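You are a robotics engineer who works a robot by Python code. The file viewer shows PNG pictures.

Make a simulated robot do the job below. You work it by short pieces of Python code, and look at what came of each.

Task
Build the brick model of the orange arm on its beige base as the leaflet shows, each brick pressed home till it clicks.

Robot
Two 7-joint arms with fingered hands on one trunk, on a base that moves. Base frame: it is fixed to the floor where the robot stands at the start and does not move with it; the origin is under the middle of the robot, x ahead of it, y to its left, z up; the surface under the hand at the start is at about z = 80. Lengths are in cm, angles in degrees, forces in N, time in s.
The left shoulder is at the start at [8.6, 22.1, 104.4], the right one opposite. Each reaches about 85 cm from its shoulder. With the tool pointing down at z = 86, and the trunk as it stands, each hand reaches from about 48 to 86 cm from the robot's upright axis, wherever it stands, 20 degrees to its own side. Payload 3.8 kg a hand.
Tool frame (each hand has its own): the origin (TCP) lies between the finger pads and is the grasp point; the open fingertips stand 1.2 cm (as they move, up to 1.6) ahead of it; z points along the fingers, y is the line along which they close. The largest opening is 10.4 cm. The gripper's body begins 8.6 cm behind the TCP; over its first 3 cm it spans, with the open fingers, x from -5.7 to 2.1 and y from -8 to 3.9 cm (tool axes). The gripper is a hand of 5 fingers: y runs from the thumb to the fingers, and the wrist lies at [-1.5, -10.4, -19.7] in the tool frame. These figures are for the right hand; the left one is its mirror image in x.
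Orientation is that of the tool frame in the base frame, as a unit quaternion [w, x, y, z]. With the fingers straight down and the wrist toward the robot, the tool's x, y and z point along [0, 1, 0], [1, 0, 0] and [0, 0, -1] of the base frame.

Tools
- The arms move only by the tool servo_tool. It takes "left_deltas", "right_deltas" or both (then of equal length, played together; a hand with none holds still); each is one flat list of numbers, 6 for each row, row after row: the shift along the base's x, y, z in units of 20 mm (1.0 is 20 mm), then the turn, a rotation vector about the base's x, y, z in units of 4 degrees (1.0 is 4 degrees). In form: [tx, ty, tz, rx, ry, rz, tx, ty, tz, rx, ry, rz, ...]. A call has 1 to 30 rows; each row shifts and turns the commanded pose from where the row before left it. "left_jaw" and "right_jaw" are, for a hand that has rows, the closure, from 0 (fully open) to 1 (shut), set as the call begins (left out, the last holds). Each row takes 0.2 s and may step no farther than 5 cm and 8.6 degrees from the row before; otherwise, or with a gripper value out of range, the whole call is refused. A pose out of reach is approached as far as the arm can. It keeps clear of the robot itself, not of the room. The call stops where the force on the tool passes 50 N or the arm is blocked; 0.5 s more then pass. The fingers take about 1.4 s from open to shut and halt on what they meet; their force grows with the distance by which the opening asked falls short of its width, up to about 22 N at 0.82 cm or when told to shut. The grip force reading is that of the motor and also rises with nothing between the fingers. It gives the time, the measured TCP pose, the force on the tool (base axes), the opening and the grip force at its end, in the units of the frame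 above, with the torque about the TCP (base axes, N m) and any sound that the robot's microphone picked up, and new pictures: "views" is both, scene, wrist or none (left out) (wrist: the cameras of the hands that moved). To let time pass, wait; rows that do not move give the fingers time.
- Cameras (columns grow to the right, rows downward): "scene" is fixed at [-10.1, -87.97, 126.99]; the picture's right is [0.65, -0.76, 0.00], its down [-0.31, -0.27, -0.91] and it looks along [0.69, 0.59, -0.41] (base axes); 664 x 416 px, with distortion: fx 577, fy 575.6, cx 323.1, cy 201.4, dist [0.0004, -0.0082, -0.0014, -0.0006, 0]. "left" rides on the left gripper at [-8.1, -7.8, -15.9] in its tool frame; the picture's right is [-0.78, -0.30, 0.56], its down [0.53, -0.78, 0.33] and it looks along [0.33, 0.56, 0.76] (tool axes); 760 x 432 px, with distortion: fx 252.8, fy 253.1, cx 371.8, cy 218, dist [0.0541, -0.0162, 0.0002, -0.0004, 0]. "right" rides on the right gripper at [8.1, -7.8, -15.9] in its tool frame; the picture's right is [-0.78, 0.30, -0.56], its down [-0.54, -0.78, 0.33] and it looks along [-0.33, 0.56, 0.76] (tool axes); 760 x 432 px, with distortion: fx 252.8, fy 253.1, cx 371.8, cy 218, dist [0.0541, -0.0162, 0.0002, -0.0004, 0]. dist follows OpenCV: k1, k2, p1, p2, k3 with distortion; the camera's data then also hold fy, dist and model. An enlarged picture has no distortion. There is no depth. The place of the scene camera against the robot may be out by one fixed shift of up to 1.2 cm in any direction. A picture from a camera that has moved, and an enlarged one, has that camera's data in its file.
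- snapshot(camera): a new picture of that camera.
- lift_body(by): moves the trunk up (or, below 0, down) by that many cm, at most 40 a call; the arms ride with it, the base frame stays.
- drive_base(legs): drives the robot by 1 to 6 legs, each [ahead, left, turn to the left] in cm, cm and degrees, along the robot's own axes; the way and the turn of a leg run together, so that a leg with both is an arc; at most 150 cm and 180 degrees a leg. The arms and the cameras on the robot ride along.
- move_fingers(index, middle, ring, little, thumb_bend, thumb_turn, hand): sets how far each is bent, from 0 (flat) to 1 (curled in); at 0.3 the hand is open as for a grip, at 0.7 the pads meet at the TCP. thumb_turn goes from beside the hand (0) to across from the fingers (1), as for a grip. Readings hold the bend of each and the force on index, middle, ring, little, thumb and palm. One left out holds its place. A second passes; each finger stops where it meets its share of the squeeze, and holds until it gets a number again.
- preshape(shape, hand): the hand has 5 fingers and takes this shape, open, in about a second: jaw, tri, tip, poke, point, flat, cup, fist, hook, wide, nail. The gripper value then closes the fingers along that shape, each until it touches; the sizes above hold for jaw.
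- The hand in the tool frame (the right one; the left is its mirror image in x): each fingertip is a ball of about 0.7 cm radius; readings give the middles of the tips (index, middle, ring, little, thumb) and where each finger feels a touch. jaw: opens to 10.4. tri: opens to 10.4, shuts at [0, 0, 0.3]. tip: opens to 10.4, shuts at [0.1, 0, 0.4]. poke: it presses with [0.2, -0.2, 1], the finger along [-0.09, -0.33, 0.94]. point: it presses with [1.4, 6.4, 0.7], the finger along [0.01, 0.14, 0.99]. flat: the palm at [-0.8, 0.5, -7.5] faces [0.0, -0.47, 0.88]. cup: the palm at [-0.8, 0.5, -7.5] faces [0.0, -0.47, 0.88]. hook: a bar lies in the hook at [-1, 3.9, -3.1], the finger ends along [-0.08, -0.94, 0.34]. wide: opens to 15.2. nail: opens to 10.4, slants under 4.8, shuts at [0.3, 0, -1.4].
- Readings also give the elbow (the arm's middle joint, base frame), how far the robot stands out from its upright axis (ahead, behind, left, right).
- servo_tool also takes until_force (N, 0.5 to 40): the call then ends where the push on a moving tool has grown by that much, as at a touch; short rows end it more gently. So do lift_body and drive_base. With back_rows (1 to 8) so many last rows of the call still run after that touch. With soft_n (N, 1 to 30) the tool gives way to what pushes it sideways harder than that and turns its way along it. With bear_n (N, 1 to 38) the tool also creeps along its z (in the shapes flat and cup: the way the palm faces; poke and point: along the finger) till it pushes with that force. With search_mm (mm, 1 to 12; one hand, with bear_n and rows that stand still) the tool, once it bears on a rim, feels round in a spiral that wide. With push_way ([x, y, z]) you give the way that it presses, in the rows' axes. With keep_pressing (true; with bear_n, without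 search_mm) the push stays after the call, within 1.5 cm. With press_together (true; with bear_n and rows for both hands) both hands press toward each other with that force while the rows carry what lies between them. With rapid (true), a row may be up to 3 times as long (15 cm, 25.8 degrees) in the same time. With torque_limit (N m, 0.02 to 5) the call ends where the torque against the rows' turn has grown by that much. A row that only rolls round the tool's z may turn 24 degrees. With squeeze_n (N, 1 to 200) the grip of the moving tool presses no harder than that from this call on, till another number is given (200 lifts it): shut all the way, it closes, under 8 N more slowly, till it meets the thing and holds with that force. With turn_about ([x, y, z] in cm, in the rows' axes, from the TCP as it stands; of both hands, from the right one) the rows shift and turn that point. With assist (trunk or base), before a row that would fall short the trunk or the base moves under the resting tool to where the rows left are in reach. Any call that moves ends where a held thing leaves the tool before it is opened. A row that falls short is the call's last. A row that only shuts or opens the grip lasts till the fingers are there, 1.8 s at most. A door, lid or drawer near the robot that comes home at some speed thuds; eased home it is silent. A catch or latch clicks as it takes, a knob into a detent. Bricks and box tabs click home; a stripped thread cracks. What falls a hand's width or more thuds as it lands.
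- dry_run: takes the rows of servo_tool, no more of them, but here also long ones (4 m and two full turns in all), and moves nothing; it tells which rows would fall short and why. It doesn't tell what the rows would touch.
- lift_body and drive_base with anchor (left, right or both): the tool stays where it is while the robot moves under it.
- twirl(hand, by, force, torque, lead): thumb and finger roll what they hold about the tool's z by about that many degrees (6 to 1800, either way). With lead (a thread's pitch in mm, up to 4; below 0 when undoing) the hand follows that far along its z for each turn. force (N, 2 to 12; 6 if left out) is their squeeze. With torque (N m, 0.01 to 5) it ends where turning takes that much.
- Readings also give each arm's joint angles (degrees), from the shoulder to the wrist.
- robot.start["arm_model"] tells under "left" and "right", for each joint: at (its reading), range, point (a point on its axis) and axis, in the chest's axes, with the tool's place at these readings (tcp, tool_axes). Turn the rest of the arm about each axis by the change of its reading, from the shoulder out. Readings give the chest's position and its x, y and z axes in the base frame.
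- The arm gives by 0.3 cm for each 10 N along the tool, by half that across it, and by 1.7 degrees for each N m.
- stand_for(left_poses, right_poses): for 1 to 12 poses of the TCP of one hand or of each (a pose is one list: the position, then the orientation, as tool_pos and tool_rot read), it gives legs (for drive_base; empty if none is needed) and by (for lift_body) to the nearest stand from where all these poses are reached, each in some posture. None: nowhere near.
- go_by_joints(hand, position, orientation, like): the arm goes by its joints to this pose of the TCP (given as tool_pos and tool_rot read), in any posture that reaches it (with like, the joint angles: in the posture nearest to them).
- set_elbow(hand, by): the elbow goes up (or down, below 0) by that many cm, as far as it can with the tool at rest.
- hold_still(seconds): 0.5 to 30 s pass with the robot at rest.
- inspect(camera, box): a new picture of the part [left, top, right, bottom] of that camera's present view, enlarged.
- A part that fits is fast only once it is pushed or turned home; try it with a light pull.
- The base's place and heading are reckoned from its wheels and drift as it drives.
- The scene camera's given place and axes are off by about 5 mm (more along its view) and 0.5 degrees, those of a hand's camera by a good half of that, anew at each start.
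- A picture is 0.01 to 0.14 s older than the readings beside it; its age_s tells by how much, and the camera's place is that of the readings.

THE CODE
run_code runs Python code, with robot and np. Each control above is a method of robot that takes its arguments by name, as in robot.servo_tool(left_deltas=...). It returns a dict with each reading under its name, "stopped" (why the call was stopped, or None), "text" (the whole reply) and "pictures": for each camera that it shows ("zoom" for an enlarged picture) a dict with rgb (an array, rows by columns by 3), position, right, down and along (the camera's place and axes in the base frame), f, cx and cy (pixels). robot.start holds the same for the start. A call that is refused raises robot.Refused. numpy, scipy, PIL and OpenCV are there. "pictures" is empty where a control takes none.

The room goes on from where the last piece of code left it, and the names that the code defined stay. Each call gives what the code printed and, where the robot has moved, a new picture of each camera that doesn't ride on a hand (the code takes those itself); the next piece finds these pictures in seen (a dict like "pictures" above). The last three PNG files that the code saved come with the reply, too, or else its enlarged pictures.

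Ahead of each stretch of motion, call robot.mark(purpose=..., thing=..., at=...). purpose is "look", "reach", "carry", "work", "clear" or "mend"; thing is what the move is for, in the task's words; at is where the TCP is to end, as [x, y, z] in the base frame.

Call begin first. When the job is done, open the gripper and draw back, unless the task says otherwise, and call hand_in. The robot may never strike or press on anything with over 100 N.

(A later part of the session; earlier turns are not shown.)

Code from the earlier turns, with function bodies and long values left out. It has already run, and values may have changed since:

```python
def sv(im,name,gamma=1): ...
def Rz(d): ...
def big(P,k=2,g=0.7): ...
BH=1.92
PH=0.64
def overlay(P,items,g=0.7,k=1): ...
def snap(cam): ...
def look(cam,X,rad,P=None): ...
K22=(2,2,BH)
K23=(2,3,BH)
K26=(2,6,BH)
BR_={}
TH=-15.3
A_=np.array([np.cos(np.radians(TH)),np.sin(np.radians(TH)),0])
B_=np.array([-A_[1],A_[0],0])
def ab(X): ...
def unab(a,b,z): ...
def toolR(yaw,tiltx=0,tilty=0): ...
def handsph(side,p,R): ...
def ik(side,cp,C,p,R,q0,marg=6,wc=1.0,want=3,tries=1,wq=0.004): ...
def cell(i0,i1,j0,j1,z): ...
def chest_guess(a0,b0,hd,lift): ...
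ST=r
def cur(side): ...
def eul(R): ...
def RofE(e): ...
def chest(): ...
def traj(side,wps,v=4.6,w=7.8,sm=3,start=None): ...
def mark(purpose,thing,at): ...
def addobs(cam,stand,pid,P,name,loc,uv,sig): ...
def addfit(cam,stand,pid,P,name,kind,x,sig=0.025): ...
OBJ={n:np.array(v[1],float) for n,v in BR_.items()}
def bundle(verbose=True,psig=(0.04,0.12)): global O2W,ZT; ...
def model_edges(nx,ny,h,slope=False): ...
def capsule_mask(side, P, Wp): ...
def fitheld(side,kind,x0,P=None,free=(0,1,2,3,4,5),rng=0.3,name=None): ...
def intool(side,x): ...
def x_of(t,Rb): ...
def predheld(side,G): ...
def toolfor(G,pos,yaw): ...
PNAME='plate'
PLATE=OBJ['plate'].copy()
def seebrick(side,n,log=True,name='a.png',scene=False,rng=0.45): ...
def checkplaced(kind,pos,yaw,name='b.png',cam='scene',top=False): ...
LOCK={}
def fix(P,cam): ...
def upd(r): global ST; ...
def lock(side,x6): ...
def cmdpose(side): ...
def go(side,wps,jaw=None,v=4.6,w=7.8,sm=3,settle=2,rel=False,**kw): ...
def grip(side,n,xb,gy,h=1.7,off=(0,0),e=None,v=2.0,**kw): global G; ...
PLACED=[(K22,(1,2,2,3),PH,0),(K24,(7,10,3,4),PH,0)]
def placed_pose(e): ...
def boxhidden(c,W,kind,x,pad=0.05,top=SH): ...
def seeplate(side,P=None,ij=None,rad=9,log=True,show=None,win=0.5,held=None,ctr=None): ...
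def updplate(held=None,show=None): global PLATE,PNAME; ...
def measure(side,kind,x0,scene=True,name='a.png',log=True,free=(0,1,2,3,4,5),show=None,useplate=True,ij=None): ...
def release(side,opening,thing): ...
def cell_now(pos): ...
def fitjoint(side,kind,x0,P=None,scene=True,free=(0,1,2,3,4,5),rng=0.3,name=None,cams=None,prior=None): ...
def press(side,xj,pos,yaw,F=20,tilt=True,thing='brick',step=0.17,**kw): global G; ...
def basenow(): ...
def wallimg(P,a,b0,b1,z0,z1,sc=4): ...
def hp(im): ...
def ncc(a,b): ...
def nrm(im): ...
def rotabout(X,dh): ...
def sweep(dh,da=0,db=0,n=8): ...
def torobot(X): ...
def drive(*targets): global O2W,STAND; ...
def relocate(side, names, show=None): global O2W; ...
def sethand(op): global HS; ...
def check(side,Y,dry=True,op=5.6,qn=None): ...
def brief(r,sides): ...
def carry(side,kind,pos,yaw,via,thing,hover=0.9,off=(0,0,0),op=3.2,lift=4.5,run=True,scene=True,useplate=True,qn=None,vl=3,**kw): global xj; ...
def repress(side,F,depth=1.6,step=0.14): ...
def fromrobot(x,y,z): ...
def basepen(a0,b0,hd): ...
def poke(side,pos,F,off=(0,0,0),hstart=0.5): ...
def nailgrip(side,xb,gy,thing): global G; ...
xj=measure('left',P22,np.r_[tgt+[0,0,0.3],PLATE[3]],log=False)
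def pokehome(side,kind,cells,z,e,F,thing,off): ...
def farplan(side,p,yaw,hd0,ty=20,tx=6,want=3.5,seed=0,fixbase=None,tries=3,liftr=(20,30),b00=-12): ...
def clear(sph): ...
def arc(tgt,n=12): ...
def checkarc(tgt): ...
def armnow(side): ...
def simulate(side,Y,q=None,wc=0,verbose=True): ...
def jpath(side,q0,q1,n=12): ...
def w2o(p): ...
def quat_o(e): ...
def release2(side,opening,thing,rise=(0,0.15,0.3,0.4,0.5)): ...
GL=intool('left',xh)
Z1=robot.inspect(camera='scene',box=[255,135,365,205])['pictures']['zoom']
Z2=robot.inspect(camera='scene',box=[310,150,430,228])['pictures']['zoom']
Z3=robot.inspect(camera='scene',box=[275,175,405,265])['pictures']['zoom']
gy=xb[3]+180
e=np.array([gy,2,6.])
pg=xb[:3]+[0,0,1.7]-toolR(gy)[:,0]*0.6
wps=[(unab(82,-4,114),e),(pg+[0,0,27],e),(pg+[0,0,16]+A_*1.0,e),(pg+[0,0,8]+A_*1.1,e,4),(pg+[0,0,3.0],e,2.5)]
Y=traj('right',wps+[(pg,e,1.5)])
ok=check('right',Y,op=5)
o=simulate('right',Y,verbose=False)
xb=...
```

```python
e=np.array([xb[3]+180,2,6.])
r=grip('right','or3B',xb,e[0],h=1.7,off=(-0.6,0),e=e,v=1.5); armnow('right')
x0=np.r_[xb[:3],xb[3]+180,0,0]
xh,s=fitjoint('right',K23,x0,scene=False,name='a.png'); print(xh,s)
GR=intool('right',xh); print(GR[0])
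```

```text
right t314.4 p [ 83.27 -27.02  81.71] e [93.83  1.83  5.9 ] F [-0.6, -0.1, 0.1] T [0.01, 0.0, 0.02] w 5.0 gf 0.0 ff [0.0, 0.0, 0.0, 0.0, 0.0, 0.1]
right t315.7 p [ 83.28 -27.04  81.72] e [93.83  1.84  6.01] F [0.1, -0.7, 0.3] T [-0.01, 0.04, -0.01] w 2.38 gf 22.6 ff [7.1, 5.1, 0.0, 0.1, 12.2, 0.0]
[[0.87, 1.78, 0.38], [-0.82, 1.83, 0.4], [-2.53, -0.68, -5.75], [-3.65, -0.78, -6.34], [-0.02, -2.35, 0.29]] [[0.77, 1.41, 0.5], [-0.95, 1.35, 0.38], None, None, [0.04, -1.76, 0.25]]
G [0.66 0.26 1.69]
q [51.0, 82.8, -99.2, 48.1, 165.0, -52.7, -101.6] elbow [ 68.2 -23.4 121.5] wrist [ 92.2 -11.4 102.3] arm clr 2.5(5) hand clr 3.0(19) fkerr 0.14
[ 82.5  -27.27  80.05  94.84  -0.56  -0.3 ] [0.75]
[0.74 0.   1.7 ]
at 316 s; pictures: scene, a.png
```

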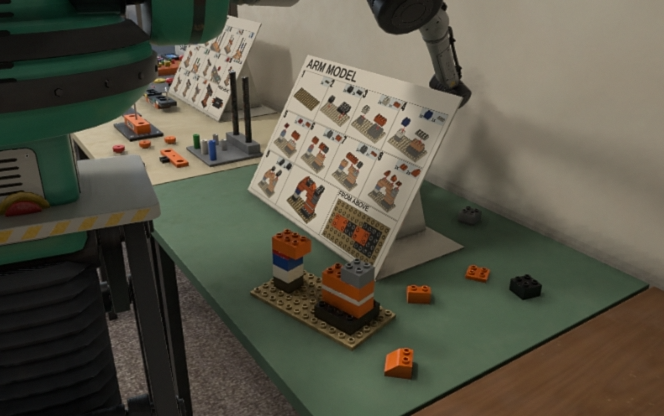

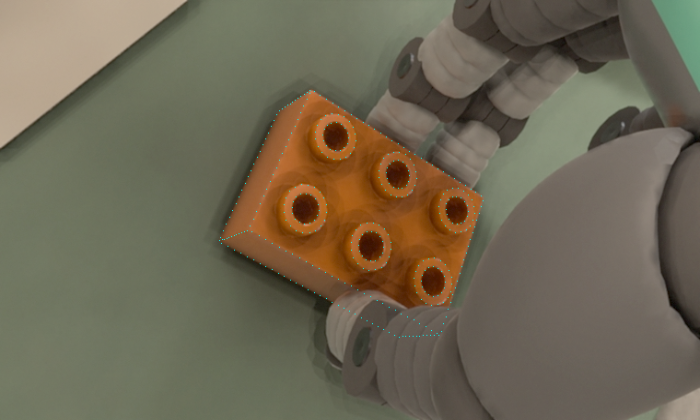

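```python
p,R=cur('right'); e=eul(R)
wps=[(p+[0,0,3],e,2.5),(p+[0,0,8]+A_*0.8,e,4),(p+[0,0,16]+A_*0.7,e),(p+[0,0,27],e),(unab(81,-5,114.5),e),(unab(68,-4,115),[88,2,5])]
Y=traj('right',wps); ok=check('right',Y,op=3.2); o=simulate('right',Y,verbose=False); print('arm clr',np.round([a[1] for a in o],1))
sethand(3.2); print('hand clr',np.round([clear(handsph('right',y[:3],RofE(y[3:]))).min() for y in Y],1))
if ok and min(a[1] for a in o)>1.8:
    mark('carry','orange 2x3 brick',cell(6,8,2,3,2*PH+3*BH)+[0,-0.7,1.7])
    r=go('right',wps,settle=0); armnow('right'); print([l for l in r['text'].split('\n') if 'heard' in l])
pos=cell(6,8,2,3,2*PH+3*BH); tp,te=toolfor(GR,pos+[0,0,3.5],PLATE[3]); print(tp,te)
for st in [(12.5,-13.7,2,20),(10,-13.7,2,20),(10,-16,5,20),(12,-18,20,20),(12,-19,35,20)]:
    cp,C=chest_guess(*st)
    q1,e1,cl,pts=ik('right',cp,C,tp,RofE(te),np.array([51,68,-79,126,27,-62,57.]),marg=1,wc=0,wq=0.01)
    q2,e2,cl,pts=ik('left',cp,C,cell(2,7,2,3,2*PH+4*BH)+[0,0,1.7],toolR(-1),np.array([61,-4,-91,89,23,-100,102.]),marg=1,wc=0,wq=0.01)
    print(st,np.round(q1),round(e1,1),np.round(q2),round(e2,1))
```

```text
rows 14 hand clr 2.3 at row 5 sph 19; arm clr 3.0 at 0; ikerr 0.0; q_end [ 67. 133. -61. 121. 129. -63. -36.] elbow [ 59. -42. 135.]
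every row is in reach
arm clr [ 3.1  4.5  4.5  4.3  4.3  4.5  4.8  6.   8.1 11.6 15.5 19.8 22.7 24.1]
hand clr [ 3.   3.   2.9  2.6  2.4  2.3  2.5  2.7  4.   6.2  5.9  6.4  7.5  9.2 10.2]
right t319.0 p [ 64.65 -21.74 115.01] e [87.86  2.11  4.96] F [0.4, 0.3, 0.2] T [0.0, 0.01, -0.02] w 2.16 gf 22.1 ff [12.4, 10.3, 0.0, 0.0, 22.8, 0.1]
q [62.6, 134.5, -60.0, 121.2, 132.5, -60.9, -38.6] elbow [ 58.4 -41.9 136.7] wrist [ 72.2 -12.  135.5] arm clr 24.1(0) hand clr 10.1(1) fkerr 0.19
[]
[ 41.73 -45.1   92.24] [-1.74  2.1   5.43]
(12.5, -13.7, 2, 20) [ 53.  74. -76. 130.  42. -57.  56.] 0.0 [  61.   -5.  -91.   89.   23. -101.  103.] 0.0
(10, -13.7, 2, 20) [ 54.  71. -75. 125.  45. -57.  53.] 0.0 [ 62.  -5. -90.  85.  23. -97. 100.] 0.0
(10, -16, 5, 20) [ 54.  71. -75. 127.  42. -59.  58.] 0.0 [ 62.  -4. -91.  88.  23. -97.  99.] 0.0
(12, -18, 20, 20) [ 50.  92. -81. 141.  32. -55.  77.] 0.0 [ 61. -13. -95.  86.  23. -93.  94.] 0.0
(12, -19, 35, 20) [ 51. 110. -91. 143.  28. -44.  87.] 3.1 [ 46. -22. -91.  80.   9. -89.  76.] 0.2
at 319 s; pictures: scene
```

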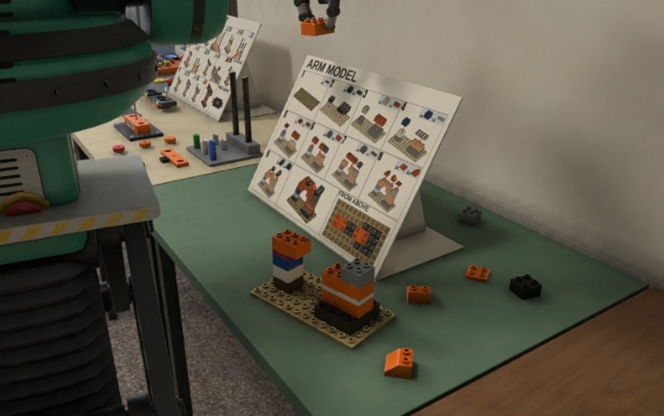

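```python
tg=(11.8,-14.3,4); checkarc(tg)
A=arc(tg); h=np.radians(A[:,2]); gap=39.5-A[:,0]-16*np.abs(np.cos(h))-16.5*np.abs(np.sin(h))
if gap.min()>1.5:
    mark('carry','orange 2x3 brick',cell(6,8,2,3,2*PH+3*BH)+[0,-0.7,1.7])
    r=drive(tg); print(r['stopped'],[l for l in r['text'].split('\n') if 'heard' in l])
    LOCK.clear(); pid=relocate('right',['oplate','slopeA','slopeB','blackA'],show='a.png')
    bundle(); PLATE[:]=OBJ[PNAME]
    for n in BR_:
        if n in OBJ: BR_[n][1]=OBJ[n].copy()
    updplate(); print(PLATE,basenow())
```

```text
trunk gap [ 2.9  2.4  2.   2.   2.1  2.5  3.   3.8  4.8  6.   7.4  8.9 10.6]
legs 37.0 48.5
left clr 16.1 end [49. -8. 93.]
right clr 9.1 end [ 42. -57. 114.]
legs [[ -0.3   8.6 -74.7]] base [ 11.77 -14.17   3.49]
left t322.6 p [ 43.06 -20.25  93.18] e [ 9.3   0.16 -0.01] F [0.0, 0.3, 0.4] T [-0.03, -0.02, 0.0] w 2.27 gf 22.4 ff [8.8, 11.2, 0.1, 0.0, 20.0, 0.0]
right t322.6 p [ 23.23 -68.1  115.  ] e [12.59  2.2   4.97] F [0.7, -0.4, 0.0] T [-0.02, 0.02, -0.06] w 2.16 gf 22.2 ff [12.4, 10.3, 0.0, 0.0, 22.7, 0.1]
None []
oplate [ 0.06 -0.18  0.   -0.01] 0.77
slopeA [ 0.11 -0.15  0.   -0.14] 0.78
slopeB [ 0.1  -0.18  0.    0.03] 0.73
blackA [ 0.07 -0.18  0.    0.16] 0.71
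left [-0.03  0.16 -0.07 -0.07 -0.11  0.04] sd [0.06 0.04 0.08 0.06 0.07 0.06]
right [ 0.18  0.05 -0.   -0.11 -0.02 -0.24] sd [0.06 0.04 0.08 0.05 0.05 0.05]
scene [-0.64 -0.41  0.64  0.04 -0.16 -0.12] sd [0.1  0.09 0.06 0.01 0.07 0.03]
ZT 80.03 sd 0.10 O2W [-0.04  0.16 -0.46] rms 0.32 max 1.12 [] plate [ 40.55 -40.68  80.03  -0.89]
plate scene 27 / 30 0.16 [ 41.62 -41.91  80.04  -0.77  -0.02   0.  ]
plate moved [-0.01 -0.02  0.   -0.01]
[ 41.62 -41.91  80.03  -0.77] [ 11.54 -14.11   3.54]
at 323 s; pictures: scene, a.png
```

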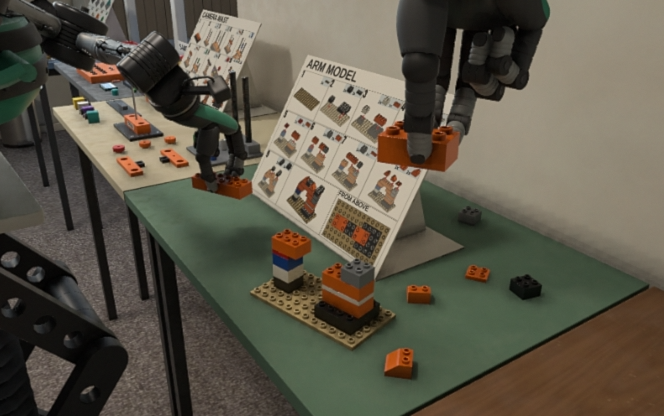

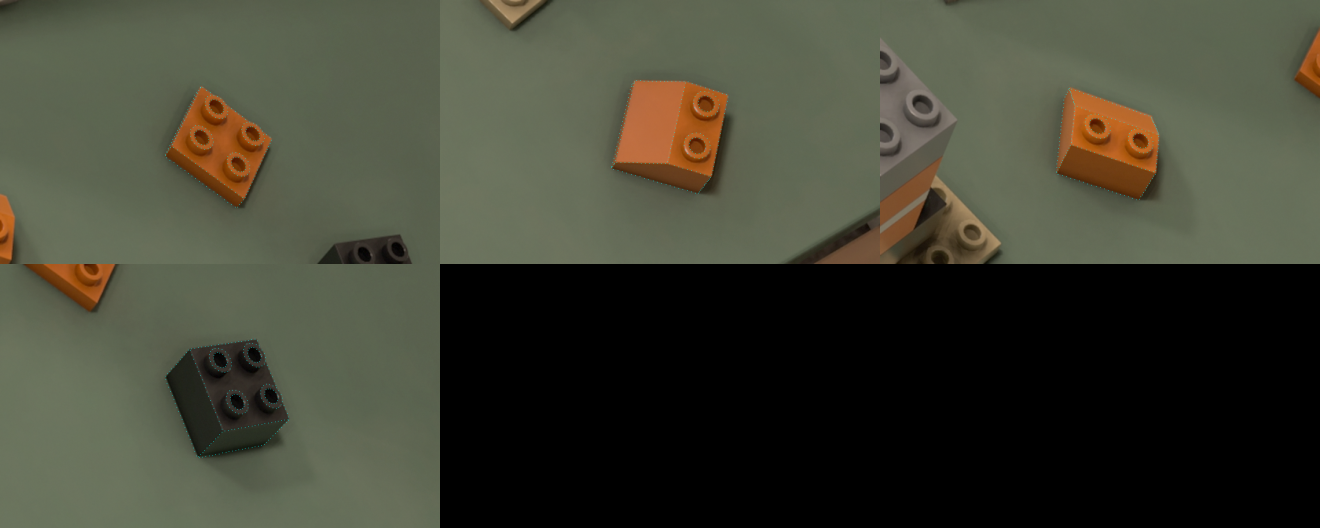

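```python
xh,s=fitjoint('right',K23,predheld('right',GR),scene=False,name='b.png'); print(xh,predheld('right',GR),s)
G=intool('right',xh) if s[0]>0.6 else GR
pos=cell(6,8,2,3,2*PH+3*BH)
r=carry('right',K23,pos,PLATE[3],lambda tp,te:[(tp+[-2.5,-2.5,9],te)],'orange 2x3 brick',off=np.array([0,0.6,0]),lift=0)
```

```text
[ 22.7  -67.35 113.32  13.41  -1.56   0.51] [ 22.75 -67.22 113.33  13.61   0.21  -0.43] [0.73]
hover [ 41.77 -44.44  90.05] [-1.42  3.62  4.13]
rows 13 hand clr 10.3 at row 13 sph 6; arm clr 29.6 at 12; ikerr 0.0; q_end [ 10.  60. -31. 127.  35. -64.  42.] elbow [ 21. -60. 111.]
every row is in reach
right t326.5 p [ 41.74 -44.33  90.14] e [-1.38  3.7   4.08] F [-0.1, 0.0, -0.4] T [0.01, -0.02, -0.03] w 2.07 gf 22.7 ff [12.4, 10.0, 0.0, 0.0, 22.3, 0.0]
[13.2, 63.2, -35.5, 127.8, 35.7, -62.3, 44.8] cmd-meas [ 0.01 -0.08 -0.04]
plate scene 24 / 30 0.2 [ 41.57 -41.95  80.08  -0.78  -0.03   0.03]
plate moved [-0.04 -0.04  0.   -0.01]
plate scene 25 / 30 0.24 [ 41.58 -41.95  80.08  -0.79  -0.04   0.02]
plate right 26 / 26 0.2 [ 41.5  -41.71  80.03  -0.7    0.17  -0.1 ]
held [ 41.52 -43.75  88.4    0.3   -0.56   0.88] [0.72 0.72]
pred [ 41.56 -43.59  88.48  -0.73   0.07  -0.04] target [ 41.59 -44.31  87.07] -0.7808703455549066
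at 327 s; pictures: scene, b.png, a.png
```

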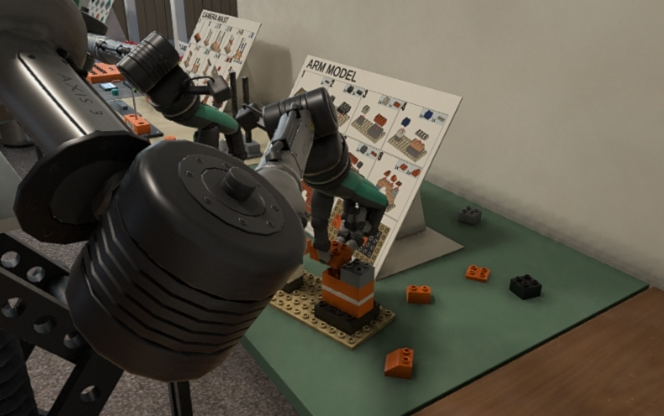

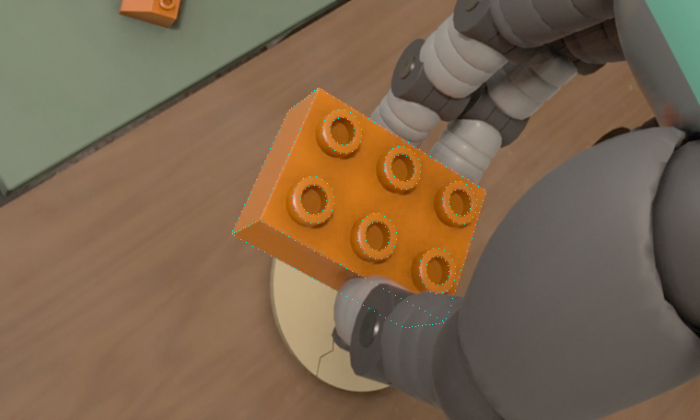

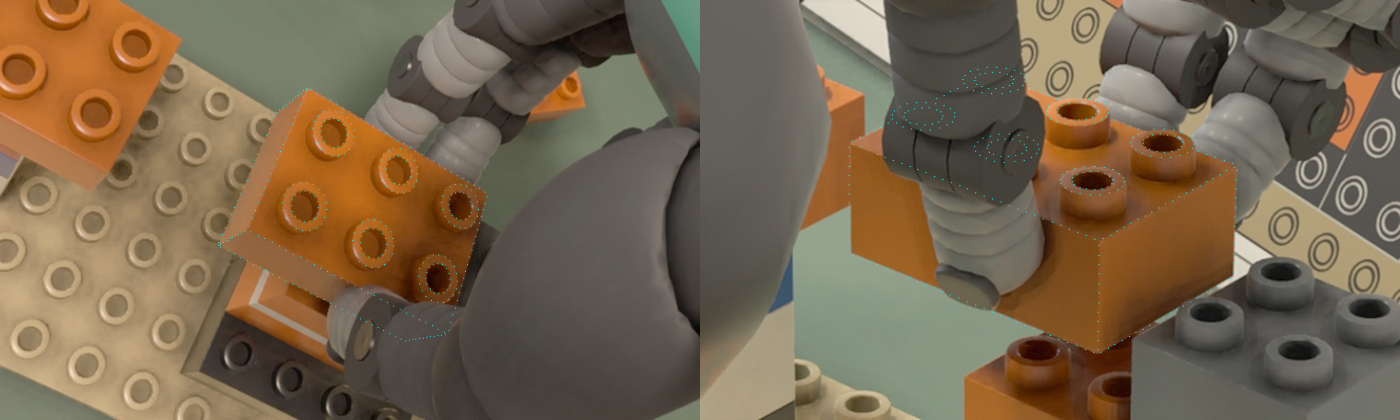

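```python
pos=cell(6,8,2,3,2*PH+3*BH)
r=press('right',xj,pos+[0,0.02,0],PLATE[3],F=29,thing='orange 2x3 brick')
Z=look('scene',pos+[0,0,0.5],4); sv(Z['rgb'],'a.png')
Z2=look('right',pos+[0,0,0.5],4); sv(Z2['rgb'],'b.png')
```

```text
corr [-0.02 -0.6  -1.33] [-1.05  0.59 -0.87] cmd-meas [ 0.01 -0.08 -0.04]
right t330.3 p [ 41.94 -44.73  88.43] e [-2.23  4.17  2.66] F [-2.3, -2.5, 23.3] T [0.02, 0.06, -0.03] w 2.26 gf 22.1 ff [13.7, 9.8, 0.1, 0.0, 25.7, 0.0]
  >> ['heard: click']
pred [ 41.77 -44.14  86.69  -0.57  -0.13  -0.55] target [ 41.54 -44.33  87.07] CLICK
at 330 s; pictures: scene, a.png, b.png
```

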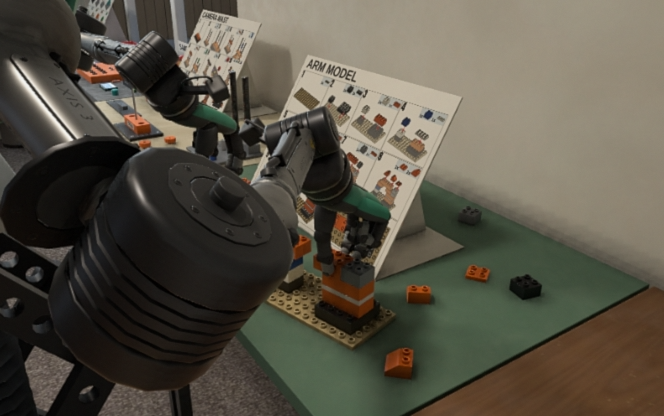

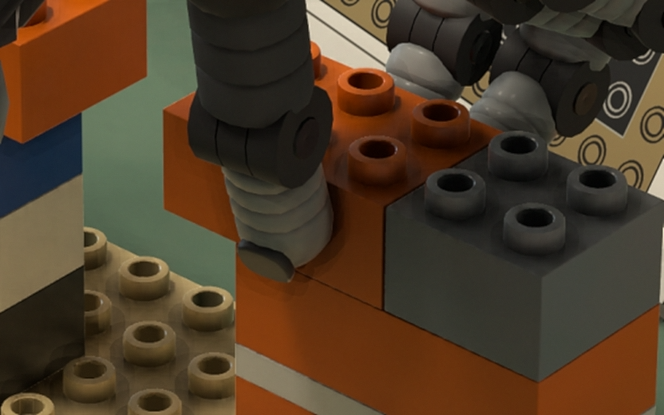

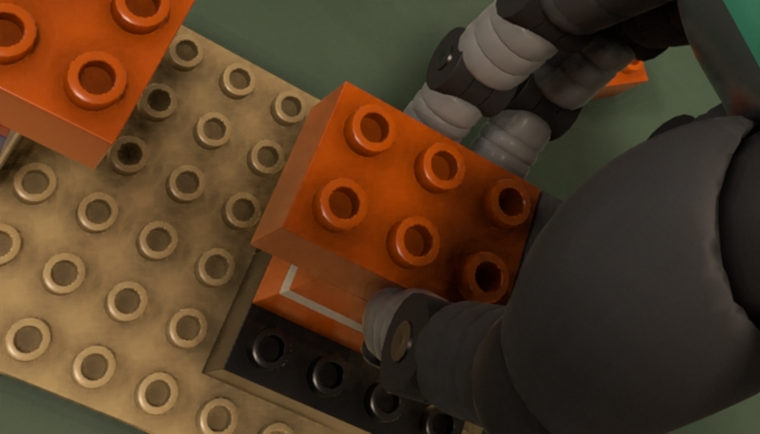

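```python
PLACED.append((K23,(6,8,2,3),2*PH+3*BH,0))
xb=BR_['greyB'][1]; print(xb,ab(xb[:3])); sethand(5.0)
pg=xb[:3]+[0,0,1.7]
for yw in (xb[3]+90,xb[3]):
  for hd in (20,35,50,62,75):
    a0=37.7-16*abs(np.cos(np.radians(hd)))-16.5*abs(np.sin(np.radians(hd)))
    best=None
    for b0 in (-16,-21,-26):
        x,t=farplan('right',pg,yw,hd,ty=12,tx=8,fixbase=(a0,b0,hd,20),tries=1); print(round(yw),t)
```

```text
[ 80.49 -44.53  80.03   2.68] [ 89.39 -21.71  80.03]
93 err 3.2/3.5 arm -0.3 hand 4.7(20) base [ 17. -16.  20.  20.] tilt y-12 x8 q [  68.   24.  -81.   20.  117.  -59. -112.] elbow [ 54. -36. 116.] wrist [ 84. -30. 104.]
93 err 3.6/3.9 arm 0.6 hand 4.7(20) base [ 17. -21.  20.  20.] tilt y-12 x8 q [  67.   19.  -72.   20.  105.  -58. -107.] elbow [ 54. -38. 115.] wrist [ 84. -31. 104.]
93 err 4.3/4.6 arm 1.1 hand 4.7(20) base [ 17. -26.  20.  20.] tilt y-12 x8 q [  68.   15.  -75.   20.  106.  -54. -103.] elbow [ 54. -41. 115.] wrist [ 83. -31. 104.]
93 err 1.3/1.4 arm -0.5 hand 4.7(20) base [ 15.1 -16.   35.   20. ] tilt y-12 x8 q [  66.   40.  -88.   20.  132.  -61. -116.] elbow [ 57. -34. 116.] wrist [ 87. -30. 103.]
93 err 1.6/1.7 arm 0.4 hand 4.7(20) base [ 15.1 -21.   35.   20. ] tilt y-12 x8 q [  66.   36.  -80.   20.  122.  -59. -110.] elbow [ 57. -37. 116.] wrist [ 87. -30. 103.]
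93 err 2.1/2.3 arm 1.1 hand 4.7(20) base [ 15.1 -26.   35.   20. ] tilt y-12 x8 q [  65.   31.  -72.   20.  112.  -58. -105.] elbow [ 57. -39. 115.] wrist [ 86. -30. 103.]
93 err 0.2/0.2 arm 1.2 hand 4.7(18) base [ 14.8 -16.   50.   20. ] tilt y-12 x2 q [  47.   62.  -68.   29.  138.  -64. -120.] elbow [ 60. -35. 116.] wrist [ 90. -32. 102.]
93 err 0.1/0.2 arm 2.2 hand 4.6(18) base [ 14.8 -21.   50.   20. ] tilt y-12 x1 q [  48.   55.  -56.   25.  126.  -65. -116.] elbow [ 60. -37. 115.] wrist [ 90. -32. 101.]
93 err 0.1/0.1 arm 2.6 hand 4.7(18) base [ 14.8 -26.   50.   20. ] tilt y-12 x2 q [  55.   50.  -66.   22.  127.  -62. -113.] elbow [ 60. -38. 115.] wrist [ 90. -32. 102.]
93 err 0.1/0.1 arm 2.6 hand 4.3(18) base [ 15.6 -16.   62.   20. ] tilt y-12 x-3 q [   0.   75.  -30.   38.  154.  -63. -127.] elbow [ 62. -35. 117.] wrist [ 90. -33. 101.]
93 err 0.0/0.0 arm 3.4 hand 3.9(18) base [ 15.6 -21.   62.   20. ] tilt y-10 x-1 q [  10.   72.  -31.   41.  140.  -61. -116.] elbow [ 62. -39. 117.] wrist [ 91. -32. 101.]
93 err 0.0/0.0 arm 3.9 hand 3.5(18) base [ 15.6 -26.   62.   20. ] tilt y-8 x1 q [  23.   67.  -36.   38.  127.  -62. -107.] elbow [ 63. -40. 115.] wrist [ 91. -32. 102.]
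93 err 0.1/0.0 arm 2.3 hand 3.2(18) base [ 17.6 -16.   75.   20. ] tilt y-7 x-1 q [ -60.   68.   23.   46.  158.  -63. -127.] elbow [ 64. -34. 120.] wrist [ 92. -32. 101.]
93 err 0.0/0.0 arm 3.7 hand 3.1(18) base [ 17.6 -21.   75.   20. ] tilt y-6 x1 q [ -60.   73.   22.   52.  156.  -57. -119.] elbow [ 65. -37. 120.] wrist [ 92. -32. 102.]
93 err 0.0/0.0 arm 4.3 hand 3.0(18) base [ 17.6 -26.   75.   20. ] tilt y-4 x7 q [ -60.   82.   15.   56.  158.  -50. -110.] elbow [ 67. -38. 122.] wrist [ 92. -29. 103.]
3 err 0.1/0.2 arm 0.8 hand -2.4(20) base [ 17. -16.  20.  20.] tilt y12 x-8 q [ 58.  39. -77.  49.  77. -20.  14.] elbow [ 52. -44. 113.] wrist [ 79. -31.  99.]
3 err 0.1/0.1 arm 0.9 hand -2.4(20) base [ 17. -21.  20.  20.] tilt y12 x-8 q [ 59.  32. -77.  46.  68. -21.  23.] elbow [ 52. -45. 113.] wrist [ 79. -31.  99.]
3 err 0.1/0.1 arm 0.9 hand -2.4(20) base [ 17. -26.  20.  20.] tilt y12 x-8 q [ 61.  24. -79.  38.  65. -21.  27.] elbow [ 53. -46. 113.] wrist [ 79. -31.  99.]
3 err 0.2/0.2 arm 0.8 hand -2.4(20) base [ 15.1 -16.   35.   20. ] tilt y12 x-8 q [  81.   58. -128.   62.  158.    1.  -29.] elbow [ 57. -42. 121.] wrist [ 79. -31.  99.]
3 err 0.2/0.2 arm 1.0 hand 1.4(20) base [ 15.1 -21.   35.   20. ] tilt y12 x8 q [ 56.  46. -68.  44.  82. -38.  14.] elbow [ 56. -43. 114.] wrist [ 84. -30. 102.]
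3 err 0.1/0.1 arm 1.2 hand -2.4(20) base [ 15.1 -26.   35.   20. ] tilt y12 x-8 q [ 49.  47. -65.  57.  50. -23.  43.] elbow [ 55. -49. 112.] wrist [ 79. -31.  99.]
3 err 0.2/0.2 arm 0.8 hand -2.4(20) base [ 14.8 -16.   50.   20. ] tilt y12 x-8 q [  58.   83. -103.   74.  158.    4.  -36.] elbow [ 58. -43. 122.] wrist [ 79. -31.  99.]
3 err 0.2/0.2 arm 0.9 hand -2.4(20) base [ 14.8 -21.   50.   20. ] tilt y12 x-8 q [  88.   74. -139.   74.  158.    9.  -26.] elbow [ 61. -44. 124.] wrist [ 79. -31.  99.]
3 err 0.5/1.2 arm 1.8 hand -2.4(20) base [ 14.8 -26.   50.   20. ] tilt y12 x-8 q [  88.   66. -141.   70.  158.   11.  -19.] elbow [ 62. -45. 123.] wrist [ 79. -32.  98.]
3 err 0.2/0.2 arm 0.4 hand 1.5(20) base [ 15.6 -16.   62.   20. ] tilt y12 x8 q [  97.   97. -141.   72.  122.  -16.    4.] elbow [ 61. -39. 124.] wrist [ 84. -30. 102.]
3 err 0.1/0.2 arm 1.0 hand 1.5(20) base [ 15.6 -21.   62.   20. ] tilt y12 x8 q [  95.   91. -140.   73.  110.  -15.   21.] elbow [ 63. -42. 124.] wrist [ 84. -30. 102.]
3 err 0.4/0.9 arm 1.6 hand -2.4(20) base [ 15.6 -26.   62.   20. ] tilt y12 x-8 q [  90.   88. -141.   81.  158.   15.  -26.] elbow [ 63. -45. 124.] wrist [ 79. -32.  99.]
3 err 0.2/0.2 arm 0.5 hand 1.5(20) base [ 17.6 -16.   75.   20. ] tilt y12 x8 q [-33. 106. -63.  79.  91.  30.  77.] elbow [ 69. -23. 130.] wrist [ 84. -29. 102.]
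3 err 0.1/0.2 arm 0.7 hand 1.5(20) base [ 17.6 -21.   75.   20. ] tilt y12 x8 q [ 29. 104. -99.  81.  60.   8.  88.] elbow [ 67. -34. 130.] wrist [ 84. -29. 102.]
3 err 0.1/0.1 arm 1.9 hand 1.5(20) base [ 17.6 -26.   75.   20. ] tilt y12 x8 q [ 126.  128. -139.   82.   67.  -36.   32.] elbow [ 60. -48. 116.] wrist [ 84. -30. 102.]
at 330 s; pictures: none, as the robot has not moved
```

```python
def sim2(side,Y,q,cp,C):
    out=[]
    for y in Y[1:]:
        q,e,cl,pts=ik(side,cp,C,y[:3],RofE(y[3:]),q,marg=1,wc=0,wq=0.01); out.append((y[2],cl,e,q.copy(),ab(pts[3])))
    return out
def rel2(st,p,e,st2):
    # pose that a hand has at stand st2 when it has pose (p,e) at stand st
    l=Rz(-(st[2]+TH))@(np.array(p)-unab(st[0],st[1],0)); return unab(st2[0],st2[1],0)+Rz(st2[2]+TH)@l,np.array(e,float)+[st2[2]-st[2],0,0]
stG=(15.2,-23.5,64); b=basenow(); cp0,C0=chest(); cpG,CG=chest_guess(*stG,20)
eg=np.array([xb[3]+90,-9,1.]); p,R=cur('right'); e0=eul(R)
for tv,ev in [(unab(68,-26,113),[80,-6,2]),(unab(70,-33,105),[85,-8,1]),(unab(70,-37,100),[88,-8,1]),(unab(66,-36,100),[85,-8,1])]:
    tp_,te_=rel2(stG,tv,ev,b)
    Y1=traj('right',[(p+[0,0,4],e0,3),(tp_,te_)]); o1=sim2('right',Y1,np.array(ST['right_joint angles'],float),cp0,C0)
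    if tv[2]>110: W=[(unab(86,-25,112),eg),(pg+[0,0,16]+A_*0.5,eg),(pg+[0,0,3],eg,3),(pg,eg,1.5)]
    else: W=[(unab(88,-38,95),eg),(pg+[0,0,8]-B_*2,eg),(pg+[0,0,3],eg,3),(pg,eg,1.5)]
    Y2=traj('right',W,start=(tv,RofE(ev))); o2=sim2('right',Y2,o1[-1][3],cpG,CG); sethand(5)
    print('travel',np.round(tp_),np.round(te_),np.round(ab(tp_)),'q',np.round(o1[-1][3]),'err %.1f'%max(a[2] for a in o1),'elbow',np.round(o1[-1][4]))
    print('  arm',np.round([a[1] for a in o2],1),'err %.1f'%max(a[2] for a in o2),np.round(o2[-1][3]),np.round(o2[-1][4]))
    print('  hand',np.round([clear(handsph('right',y[:3],RofE(y[3:]))).min() for y in Y2],1))
```

```text
travel [ 18. -68. 113.] [20. -6.  2.] [ 35. -61. 113.] q [ -37.   42.   84.  126.   96. -104.  -38.] err 0.0 elbow [  4. -59. 111.]
  arm [22.6 21.5 19.2 14.7 11.2  8.9  7.8  6.9  6.4  6.3  6.4  5.   4.   3.4  3.1  3. ] err 0.0 [   5.   60.    6.   41.  102.  -70. -106.] [ 61. -39. 112.]
  hand [8.8 7.7 5.7 4.4 4.9 6.  6.2 5.  4.1 3.6 3.5 3.6 3.7 3.8 3.8 3.8 3.8]
travel [ 12. -72. 105.] [25. -8.  1.] [ 30. -66. 105.] q [ 76. 146. -90. 118. 133. -58. -82.] err 0.4 elbow [ -5. -56. 133.]
  arm [21.3 20.2 18.9 14.9 11.3  8.8  7.5  7.   6.6  6.4  5.4  4.1  3.6  3.3] err 0.0 [  39.   77.  -80.   41.  163.  -56. -120.] [ 64. -38. 119.]
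  hand [3.6 2.4 0.7 1.3 4.  6.7 5.9 4.7 4.3 4.  3.8 3.8 3.8 3.8 3.8]
travel [  8. -73. 100.] [28. -8.  1.] [ 27. -68. 100.] q [ 20. 142. -91. 114.  20.  48.  33.] err 0.0 elbow [ 10. -57. 146.]
  arm [20.5 19.7 17.4 13.4 10.1  8.   7.2  6.8  6.6  6.4  5.2  4.1  3.6  3.4] err 0.0 [ 23.  75. -54.  41. -30.  58.  64.] [ 63. -39. 118.]
  hand [4.3 3.7 3.  4.  6.1 7.5 5.4 4.6 4.2 3.9 3.8 3.8 3.8 3.8 3.8]
travel [  8. -69. 100.] [25. -8.  1.] [ 26. -64. 100.] q [  4. 146. -90. 123.  43.  50.  15.] err 0.4 elbow [ 16. -55. 149.]
  arm [21.  19.8 18.6 17.3 13.1  9.9  7.9  7.1  6.7  6.5  6.3  5.4  4.5  4.1  4. ] err 3.0 [-65. 104.  -0.  59.  19.  45.  45.] [ 65. -37. 126.]
  hand [6.  5.  3.4 2.5 3.9 6.1 7.4 5.3 4.5 4.2 3.9 3.8 3.8 3.8 3.8 3.8]
at 330 s; pictures: none, as the robot has not moved
```

```python
for tv,ev in [(unab(82,-28,113),[90,-8,1]),(unab(84,-24,113),[92,-9,1]),(unab(78,-20,113),[88,-8,1]),(unab(84,-36,104),[92,-9,1])]:
    tp_,te_=rel2(stG,tv,ev,b)
    Y1=traj('right',[(p+[0,0,4],e0,3),(p+[0,-10,10],(e0+te_)/2),(tp_,te_)]); o1=sim2('right',Y1,np.array(ST['right_joint angles'],float),cp0,C0)
    if tv[2]>110: W=[(unab(88,-24,110),eg),(pg+[0,0,16]+A_*0.5,eg),(pg+[0,0,3],eg,3),(pg,eg,1.5)]
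    else: W=[(unab(89,-28,93),eg),(pg+[0,0,6]-B_*1,eg),(pg+[0,0,3],eg,3),(pg,eg,1.5)]
    Y2=traj('right',W,start=(tv,RofE(ev))); o2=sim2('right',Y2,o1[-1][3],cpG,CG); sethand(5)
    print('travel',np.round(tp_),np.round(te_),np.round(ab(tp_)),'q',np.round(o1[-1][3]),'err %.1f'%max(a[2] for a in o1),'elbow',np.round(o1[-1][4]))
    print('  arm',np.round([a[1] for a in o2],1),'err %.1f'%max(a[2] for a in o2),np.round(o2[-1][3]),np.round(o2[-1][4]))
    print('  hand',np.round([clear(handsph('right',y[:3],RofE(y[3:]))).min() for y in Y2],1))
    check('right',Y1,op=5)
```

```text
travel [ 19. -83. 113.] [30. -8.  1.] [ 41. -74. 113.] q [ 62. 124. -68.  89. 141. -71. -83.] err 0.0 elbow [  5. -62. 134.]
  arm [12.9 10.8  8.5  7.1  6.5  6.2  6.1  6.2  6.3  5.2  4.1  3.6  3.3] err 0.0 [  39.   77.  -80.   41.  163.  -56. -120.] [ 64. -38. 119.]
  hand [5.9 6.  6.6 5.7 4.3 3.8 3.5 3.5 3.6 3.7 3.8 3.8 3.8 3.8]
rows 15 hand clr 8.8 at row 0 sph 5; arm clr 29.6 at 0; ikerr 0.0; q_end [ -15.   57.   70.   89.   85. -113.  -66.] elbow [ 14. -62. 113.]
every row is in reach
travel [ 24. -83. 113.] [32. -9.  1.] [ 45. -74. 113.] q [ 56. 117. -62.  84. 140. -70. -83.] err 0.0 elbow [  9. -64. 134.]
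  arm [10.9  9.4  7.6  6.8  6.3  6.1  6.2  6.2  6.3  5.1  4.1  3.5  3.3] err 0.0 [  39.   77.  -80.   41.  163.  -56. -120.] [ 64. -38. 119.]
  hand [6.9 7.2 6.6 4.8 4.  3.6 3.4 3.5 3.6 3.7 3.8 3.8 3.8 3.8]
rows 14 hand clr 8.8 at row 0 sph 5; arm clr 29.6 at 0; ikerr 0.0; q_end [  -0.   59.   58.   84.   79. -113.  -68.] elbow [ 18. -62. 113.]
every row is in reach
travel [ 26. -77. 113.] [28. -8.  1.] [ 46. -67. 113.] q [ 58. 123. -62. 102. 137. -60. -68.] err 0.0 elbow [  6. -63. 135.]
  arm [16.7 14.1 10.6  8.3  7.   6.5  6.2  6.2  6.2  6.3  5.2  4.1  3.6  3.3] err 0.0 [  39.   77.  -80.   41.  163.  -56. -120.] [ 64. -38. 119.]
  hand [4.8 4.5 4.8 6.3 5.5 4.2 3.7 3.5 3.5 3.6 3.7 3.8 3.8 3.8 3.8]
rows 13 hand clr 8.8 at row 0 sph 5; arm clr 29.6 at 0; ikerr 0.0; q_end [  -4.   53.   57.  102.   81. -111.  -52.] elbow [ 16. -61. 111.]
every row is in reach
travel [ 12. -86. 104.] [32. -9.  1.] [ 35. -80. 104.] q [  68.  122.  -88.   79.  145.  -70. -104.] err 0.0 elbow [  5. -63. 132.]
  arm [11.7 10.6  8.9  7.6  6.8  6.5  5.4  4.1  3.6  3.3] err 0.0 [  39.   77.  -80.   41.  163.  -56. -120.] [ 64. -38. 119.]
  hand [4.3 4.4 4.9 6.1 4.9 4.1 3.9 3.8 3.8 3.8 3.8]
rows 16 hand clr 8.8 at row 0 sph 5; arm clr 29.6 at 0; ikerr 0.0; q_end [ -18.   50.   75.   79.   77. -113.  -88.] elbow [ 11. -60. 110.]
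every row is in reach
at 330 s; pictures: scene
```

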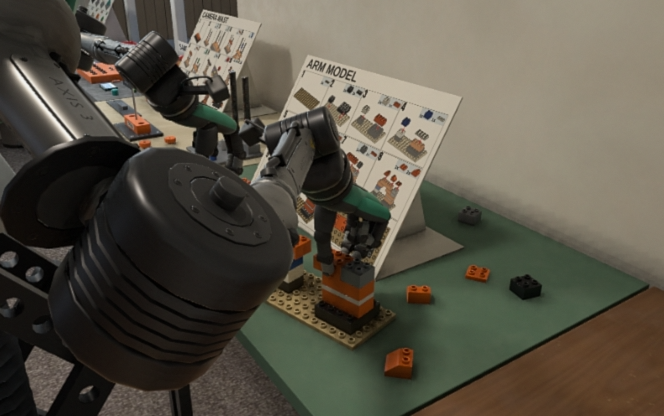

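```python
tp_,te_=rel2(stG,unab(78,-20,113),[88,-8,1],b)
r=release2('right',5.0,'orange 2x3 brick')
p,R=cur('right'); e0=eul(R)
mark('reach','grey 2x2 brick behind the leaflet',pg)
r=go('right',[(p+[0,0,3],e0,3),(p+[0,-10,9],(e0+te_)/2),(tp_,te_)],settle=0); print(r['right_joint angles'])
updplate(); checkplaced(K23,cell(6,8,2,3,2*PH+3*BH),PLATE[3])
xh,s=fitjoint('left',K26,predheld('left',GL),scene=False,name='c.png'); print(xh,predheld('left',GL),s)
G=intool('left',xh) if s[0]>0.6 else GL
pos=cell(2,7,2,3,2*PH+4*BH)
r=carry('left',K26,pos,PLATE[3],lambda tp,te:[],'orange 2x6 brick',lift=0,run=False); print(cur('left')[0])
```

```text
cmd-meas [-0.24 -0.3  -1.16]
right t330.9 p [ 41.81 -44.91  88.6 ] e [-2.19  4.49  3.31] F [0.7, -0.1, 1.3] T [0.06, -0.07, -0.02] w 2.19 gf 22.0 ff [12.8, 9.8, 0.0, 0.0, 21.8, 0.0]
right t333.3 p [ 41.63 -44.9   89.75] e [-2.28  4.33  3.31] F [-0.2, 0.1, 0.4] T [-0.02, -0.04, 0.03] w 5.0 gf 0.1 ff [0.1, 0.0, 0.0, 0.0, 0.0, 0.0]
right t336.4 p [ 26.45 -76.66 112.85] e [27.47 -8.28  0.64] F [0.4, 0.2, -0.8] T [0.0, 0.01, -0.02] w 5.0 gf 0.0 ff [0.0, 0.1, 0.0, 0.0, 0.0, 0.0]
[56.6, 123.7, -62.2, 103.1, 137.9, -58.8, -69.2]
plate scene 27 / 30 0.14 [ 41.52 -41.99  80.04  -0.69  -0.01   0.01]
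plate moved [-0.05 -0.04  0.    0.09]
plate scene 29 / 30 0.19 [ 41.49 -42.02  80.06  -0.71  -0.03   0.02]
placed dz -0.00 score 0.84
[ 42.85 -19.94  91.49  10.69  -0.53  -0.63] [ 42.92 -20.08  91.49  10.35   0.04   0.45] [0.72]
hover [ 41.62 -40.56  91.94] [-1.85  0.78  0.52]
rows 9 hand clr 11.9 at row 9 sph 5; arm clr 29.2 at 4; ikerr 0.0; q_end [  51.   -7.  -80.   87.   10. -103.   88.] elbow [ 34.   3. 108.]
every row is in reach
NOT RUN
[ 42.94 -20.07  93.13]
at 336 s; pictures: scene, b.png, c.png
```

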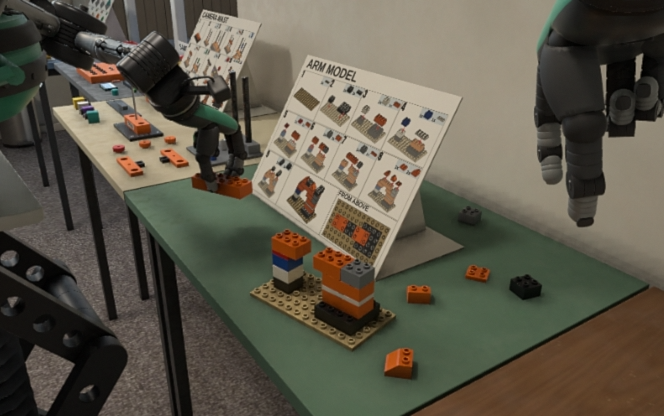

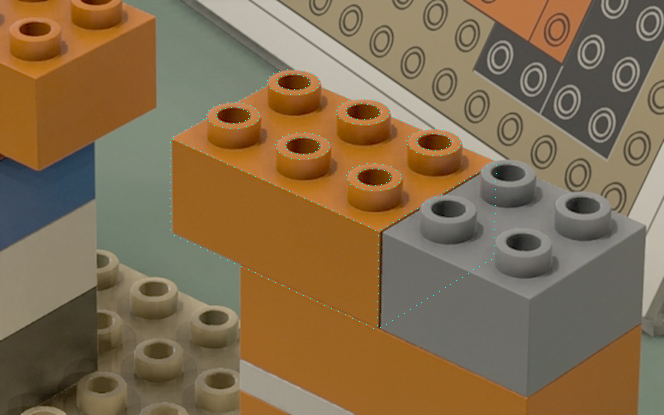

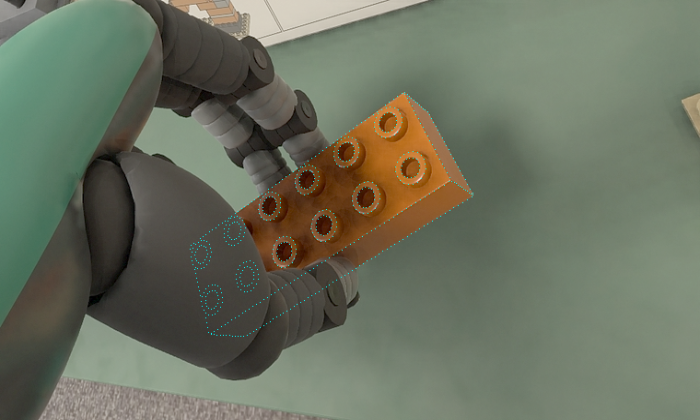

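```python
r=carry('left',K26,pos,PLATE[3],lambda tp,te:[],'orange 2x6 brick',lift=0)
```

```text
hover [ 41.62 -40.56  91.94] [-1.85  0.78  0.52]
rows 9 hand clr 11.9 at row 9 sph 5; arm clr 29.2 at 4; ikerr 0.0; q_end [  51.   -7.  -80.   87.   10. -103.   88.] elbow [ 34.   3. 108.]
every row is in reach
left t338.8 p [ 41.54 -40.63  91.83] e [-1.91  1.05  0.58] F [0.0, -0.1, -0.6] T [0.01, 0.02, -0.01] w 2.29 gf 21.8 ff [9.0, 11.2, 0.1, 0.0, 20.1, 0.0]
[62.7, -6.2, -90.0, 87.4, 24.7, -100.0, 99.0] cmd-meas [0.09 0.12 0.09]
plate scene 29 / 30 0.22 [ 41.48 -42.03  80.07  -0.72  -0.03   0.01]
plate moved [-0.04 -0.04  0.   -0.03]
plate scene 29 / 30 0.21 [ 41.48 -42.03  80.07  -0.72  -0.04   0.  ]
plate left 24 / 25 0.21 [ 41.53 -41.87  79.86  -0.74  -0.25   0.02]
held [ 41.38 -40.9   90.26  -0.15   0.75   0.59] [0.67 0.73]
pred [ 41.46 -40.46  90.2   -0.75   0.26   0.05] target [ 41.54 -40.39  88.99] -0.718434650655556
at 339 s; pictures: scene, a.png
```

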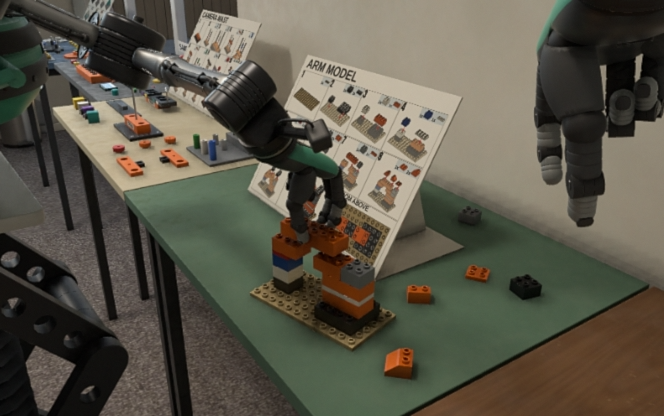

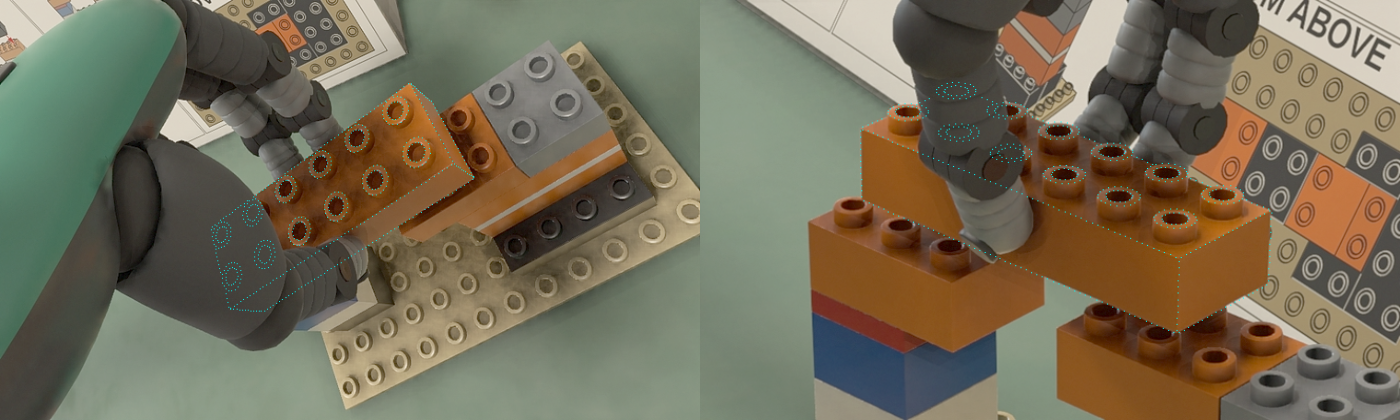

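```python
for cams in (['left'],['scene'],['left','scene']):
    x,s=fitjoint('left',K26,xj,cams=cams,free=(0,1,2,3,4,5) if len(cams)>1 or cams==['left'] else (0,1,3),rng=0.3); print(cams,x,s)
xg=np.r_[cell(9,10,2,3,2*PH+3*BH),PLATE[3],0,0]
for cams in (['left'],['scene'],['left','scene']):
    x,s=fitjoint('left',K22,xg,cams=cams,free=(0,1,3) if len(cams)==1 else (0,1,2,3),rng=0.15); print('grey',cams,x-xg,s)
Z=look('left',xj[:3]+[0,-3,1],3.5); sv(overlay(Z,[(K26,xj),(K22,xg)],k=2,g=0.7),'a.png')
Z=look('scene',xj[:3]+[0,-2,0],5); sv(overlay(Z,[(K26,xj),(K22,xg)],k=2,g=0.7),'b.png')
```

```text
['left'] [ 41.4  -40.9   90.26  -0.12   0.76   0.24] [0.68]
['scene'] [ 41.37 -40.89  90.26  -0.19   0.75   0.59] [0.73]
['left', 'scene'] [ 41.38 -40.89  90.26  -0.14   0.74   0.67] [0.68 0.73]
grey ['left'] [-0.01 -0.04  0.   -0.14  0.    0.  ] [0.74]
grey ['scene'] [-0.01 -0.04  0.   -0.44  0.    0.  ] [0.78]
grey ['left', 'scene'] [-0.01 -0.04 -0.   -0.21  0.    0.  ] [0.74 0.77]
at 339 s; pictures: a.png, b.png
```

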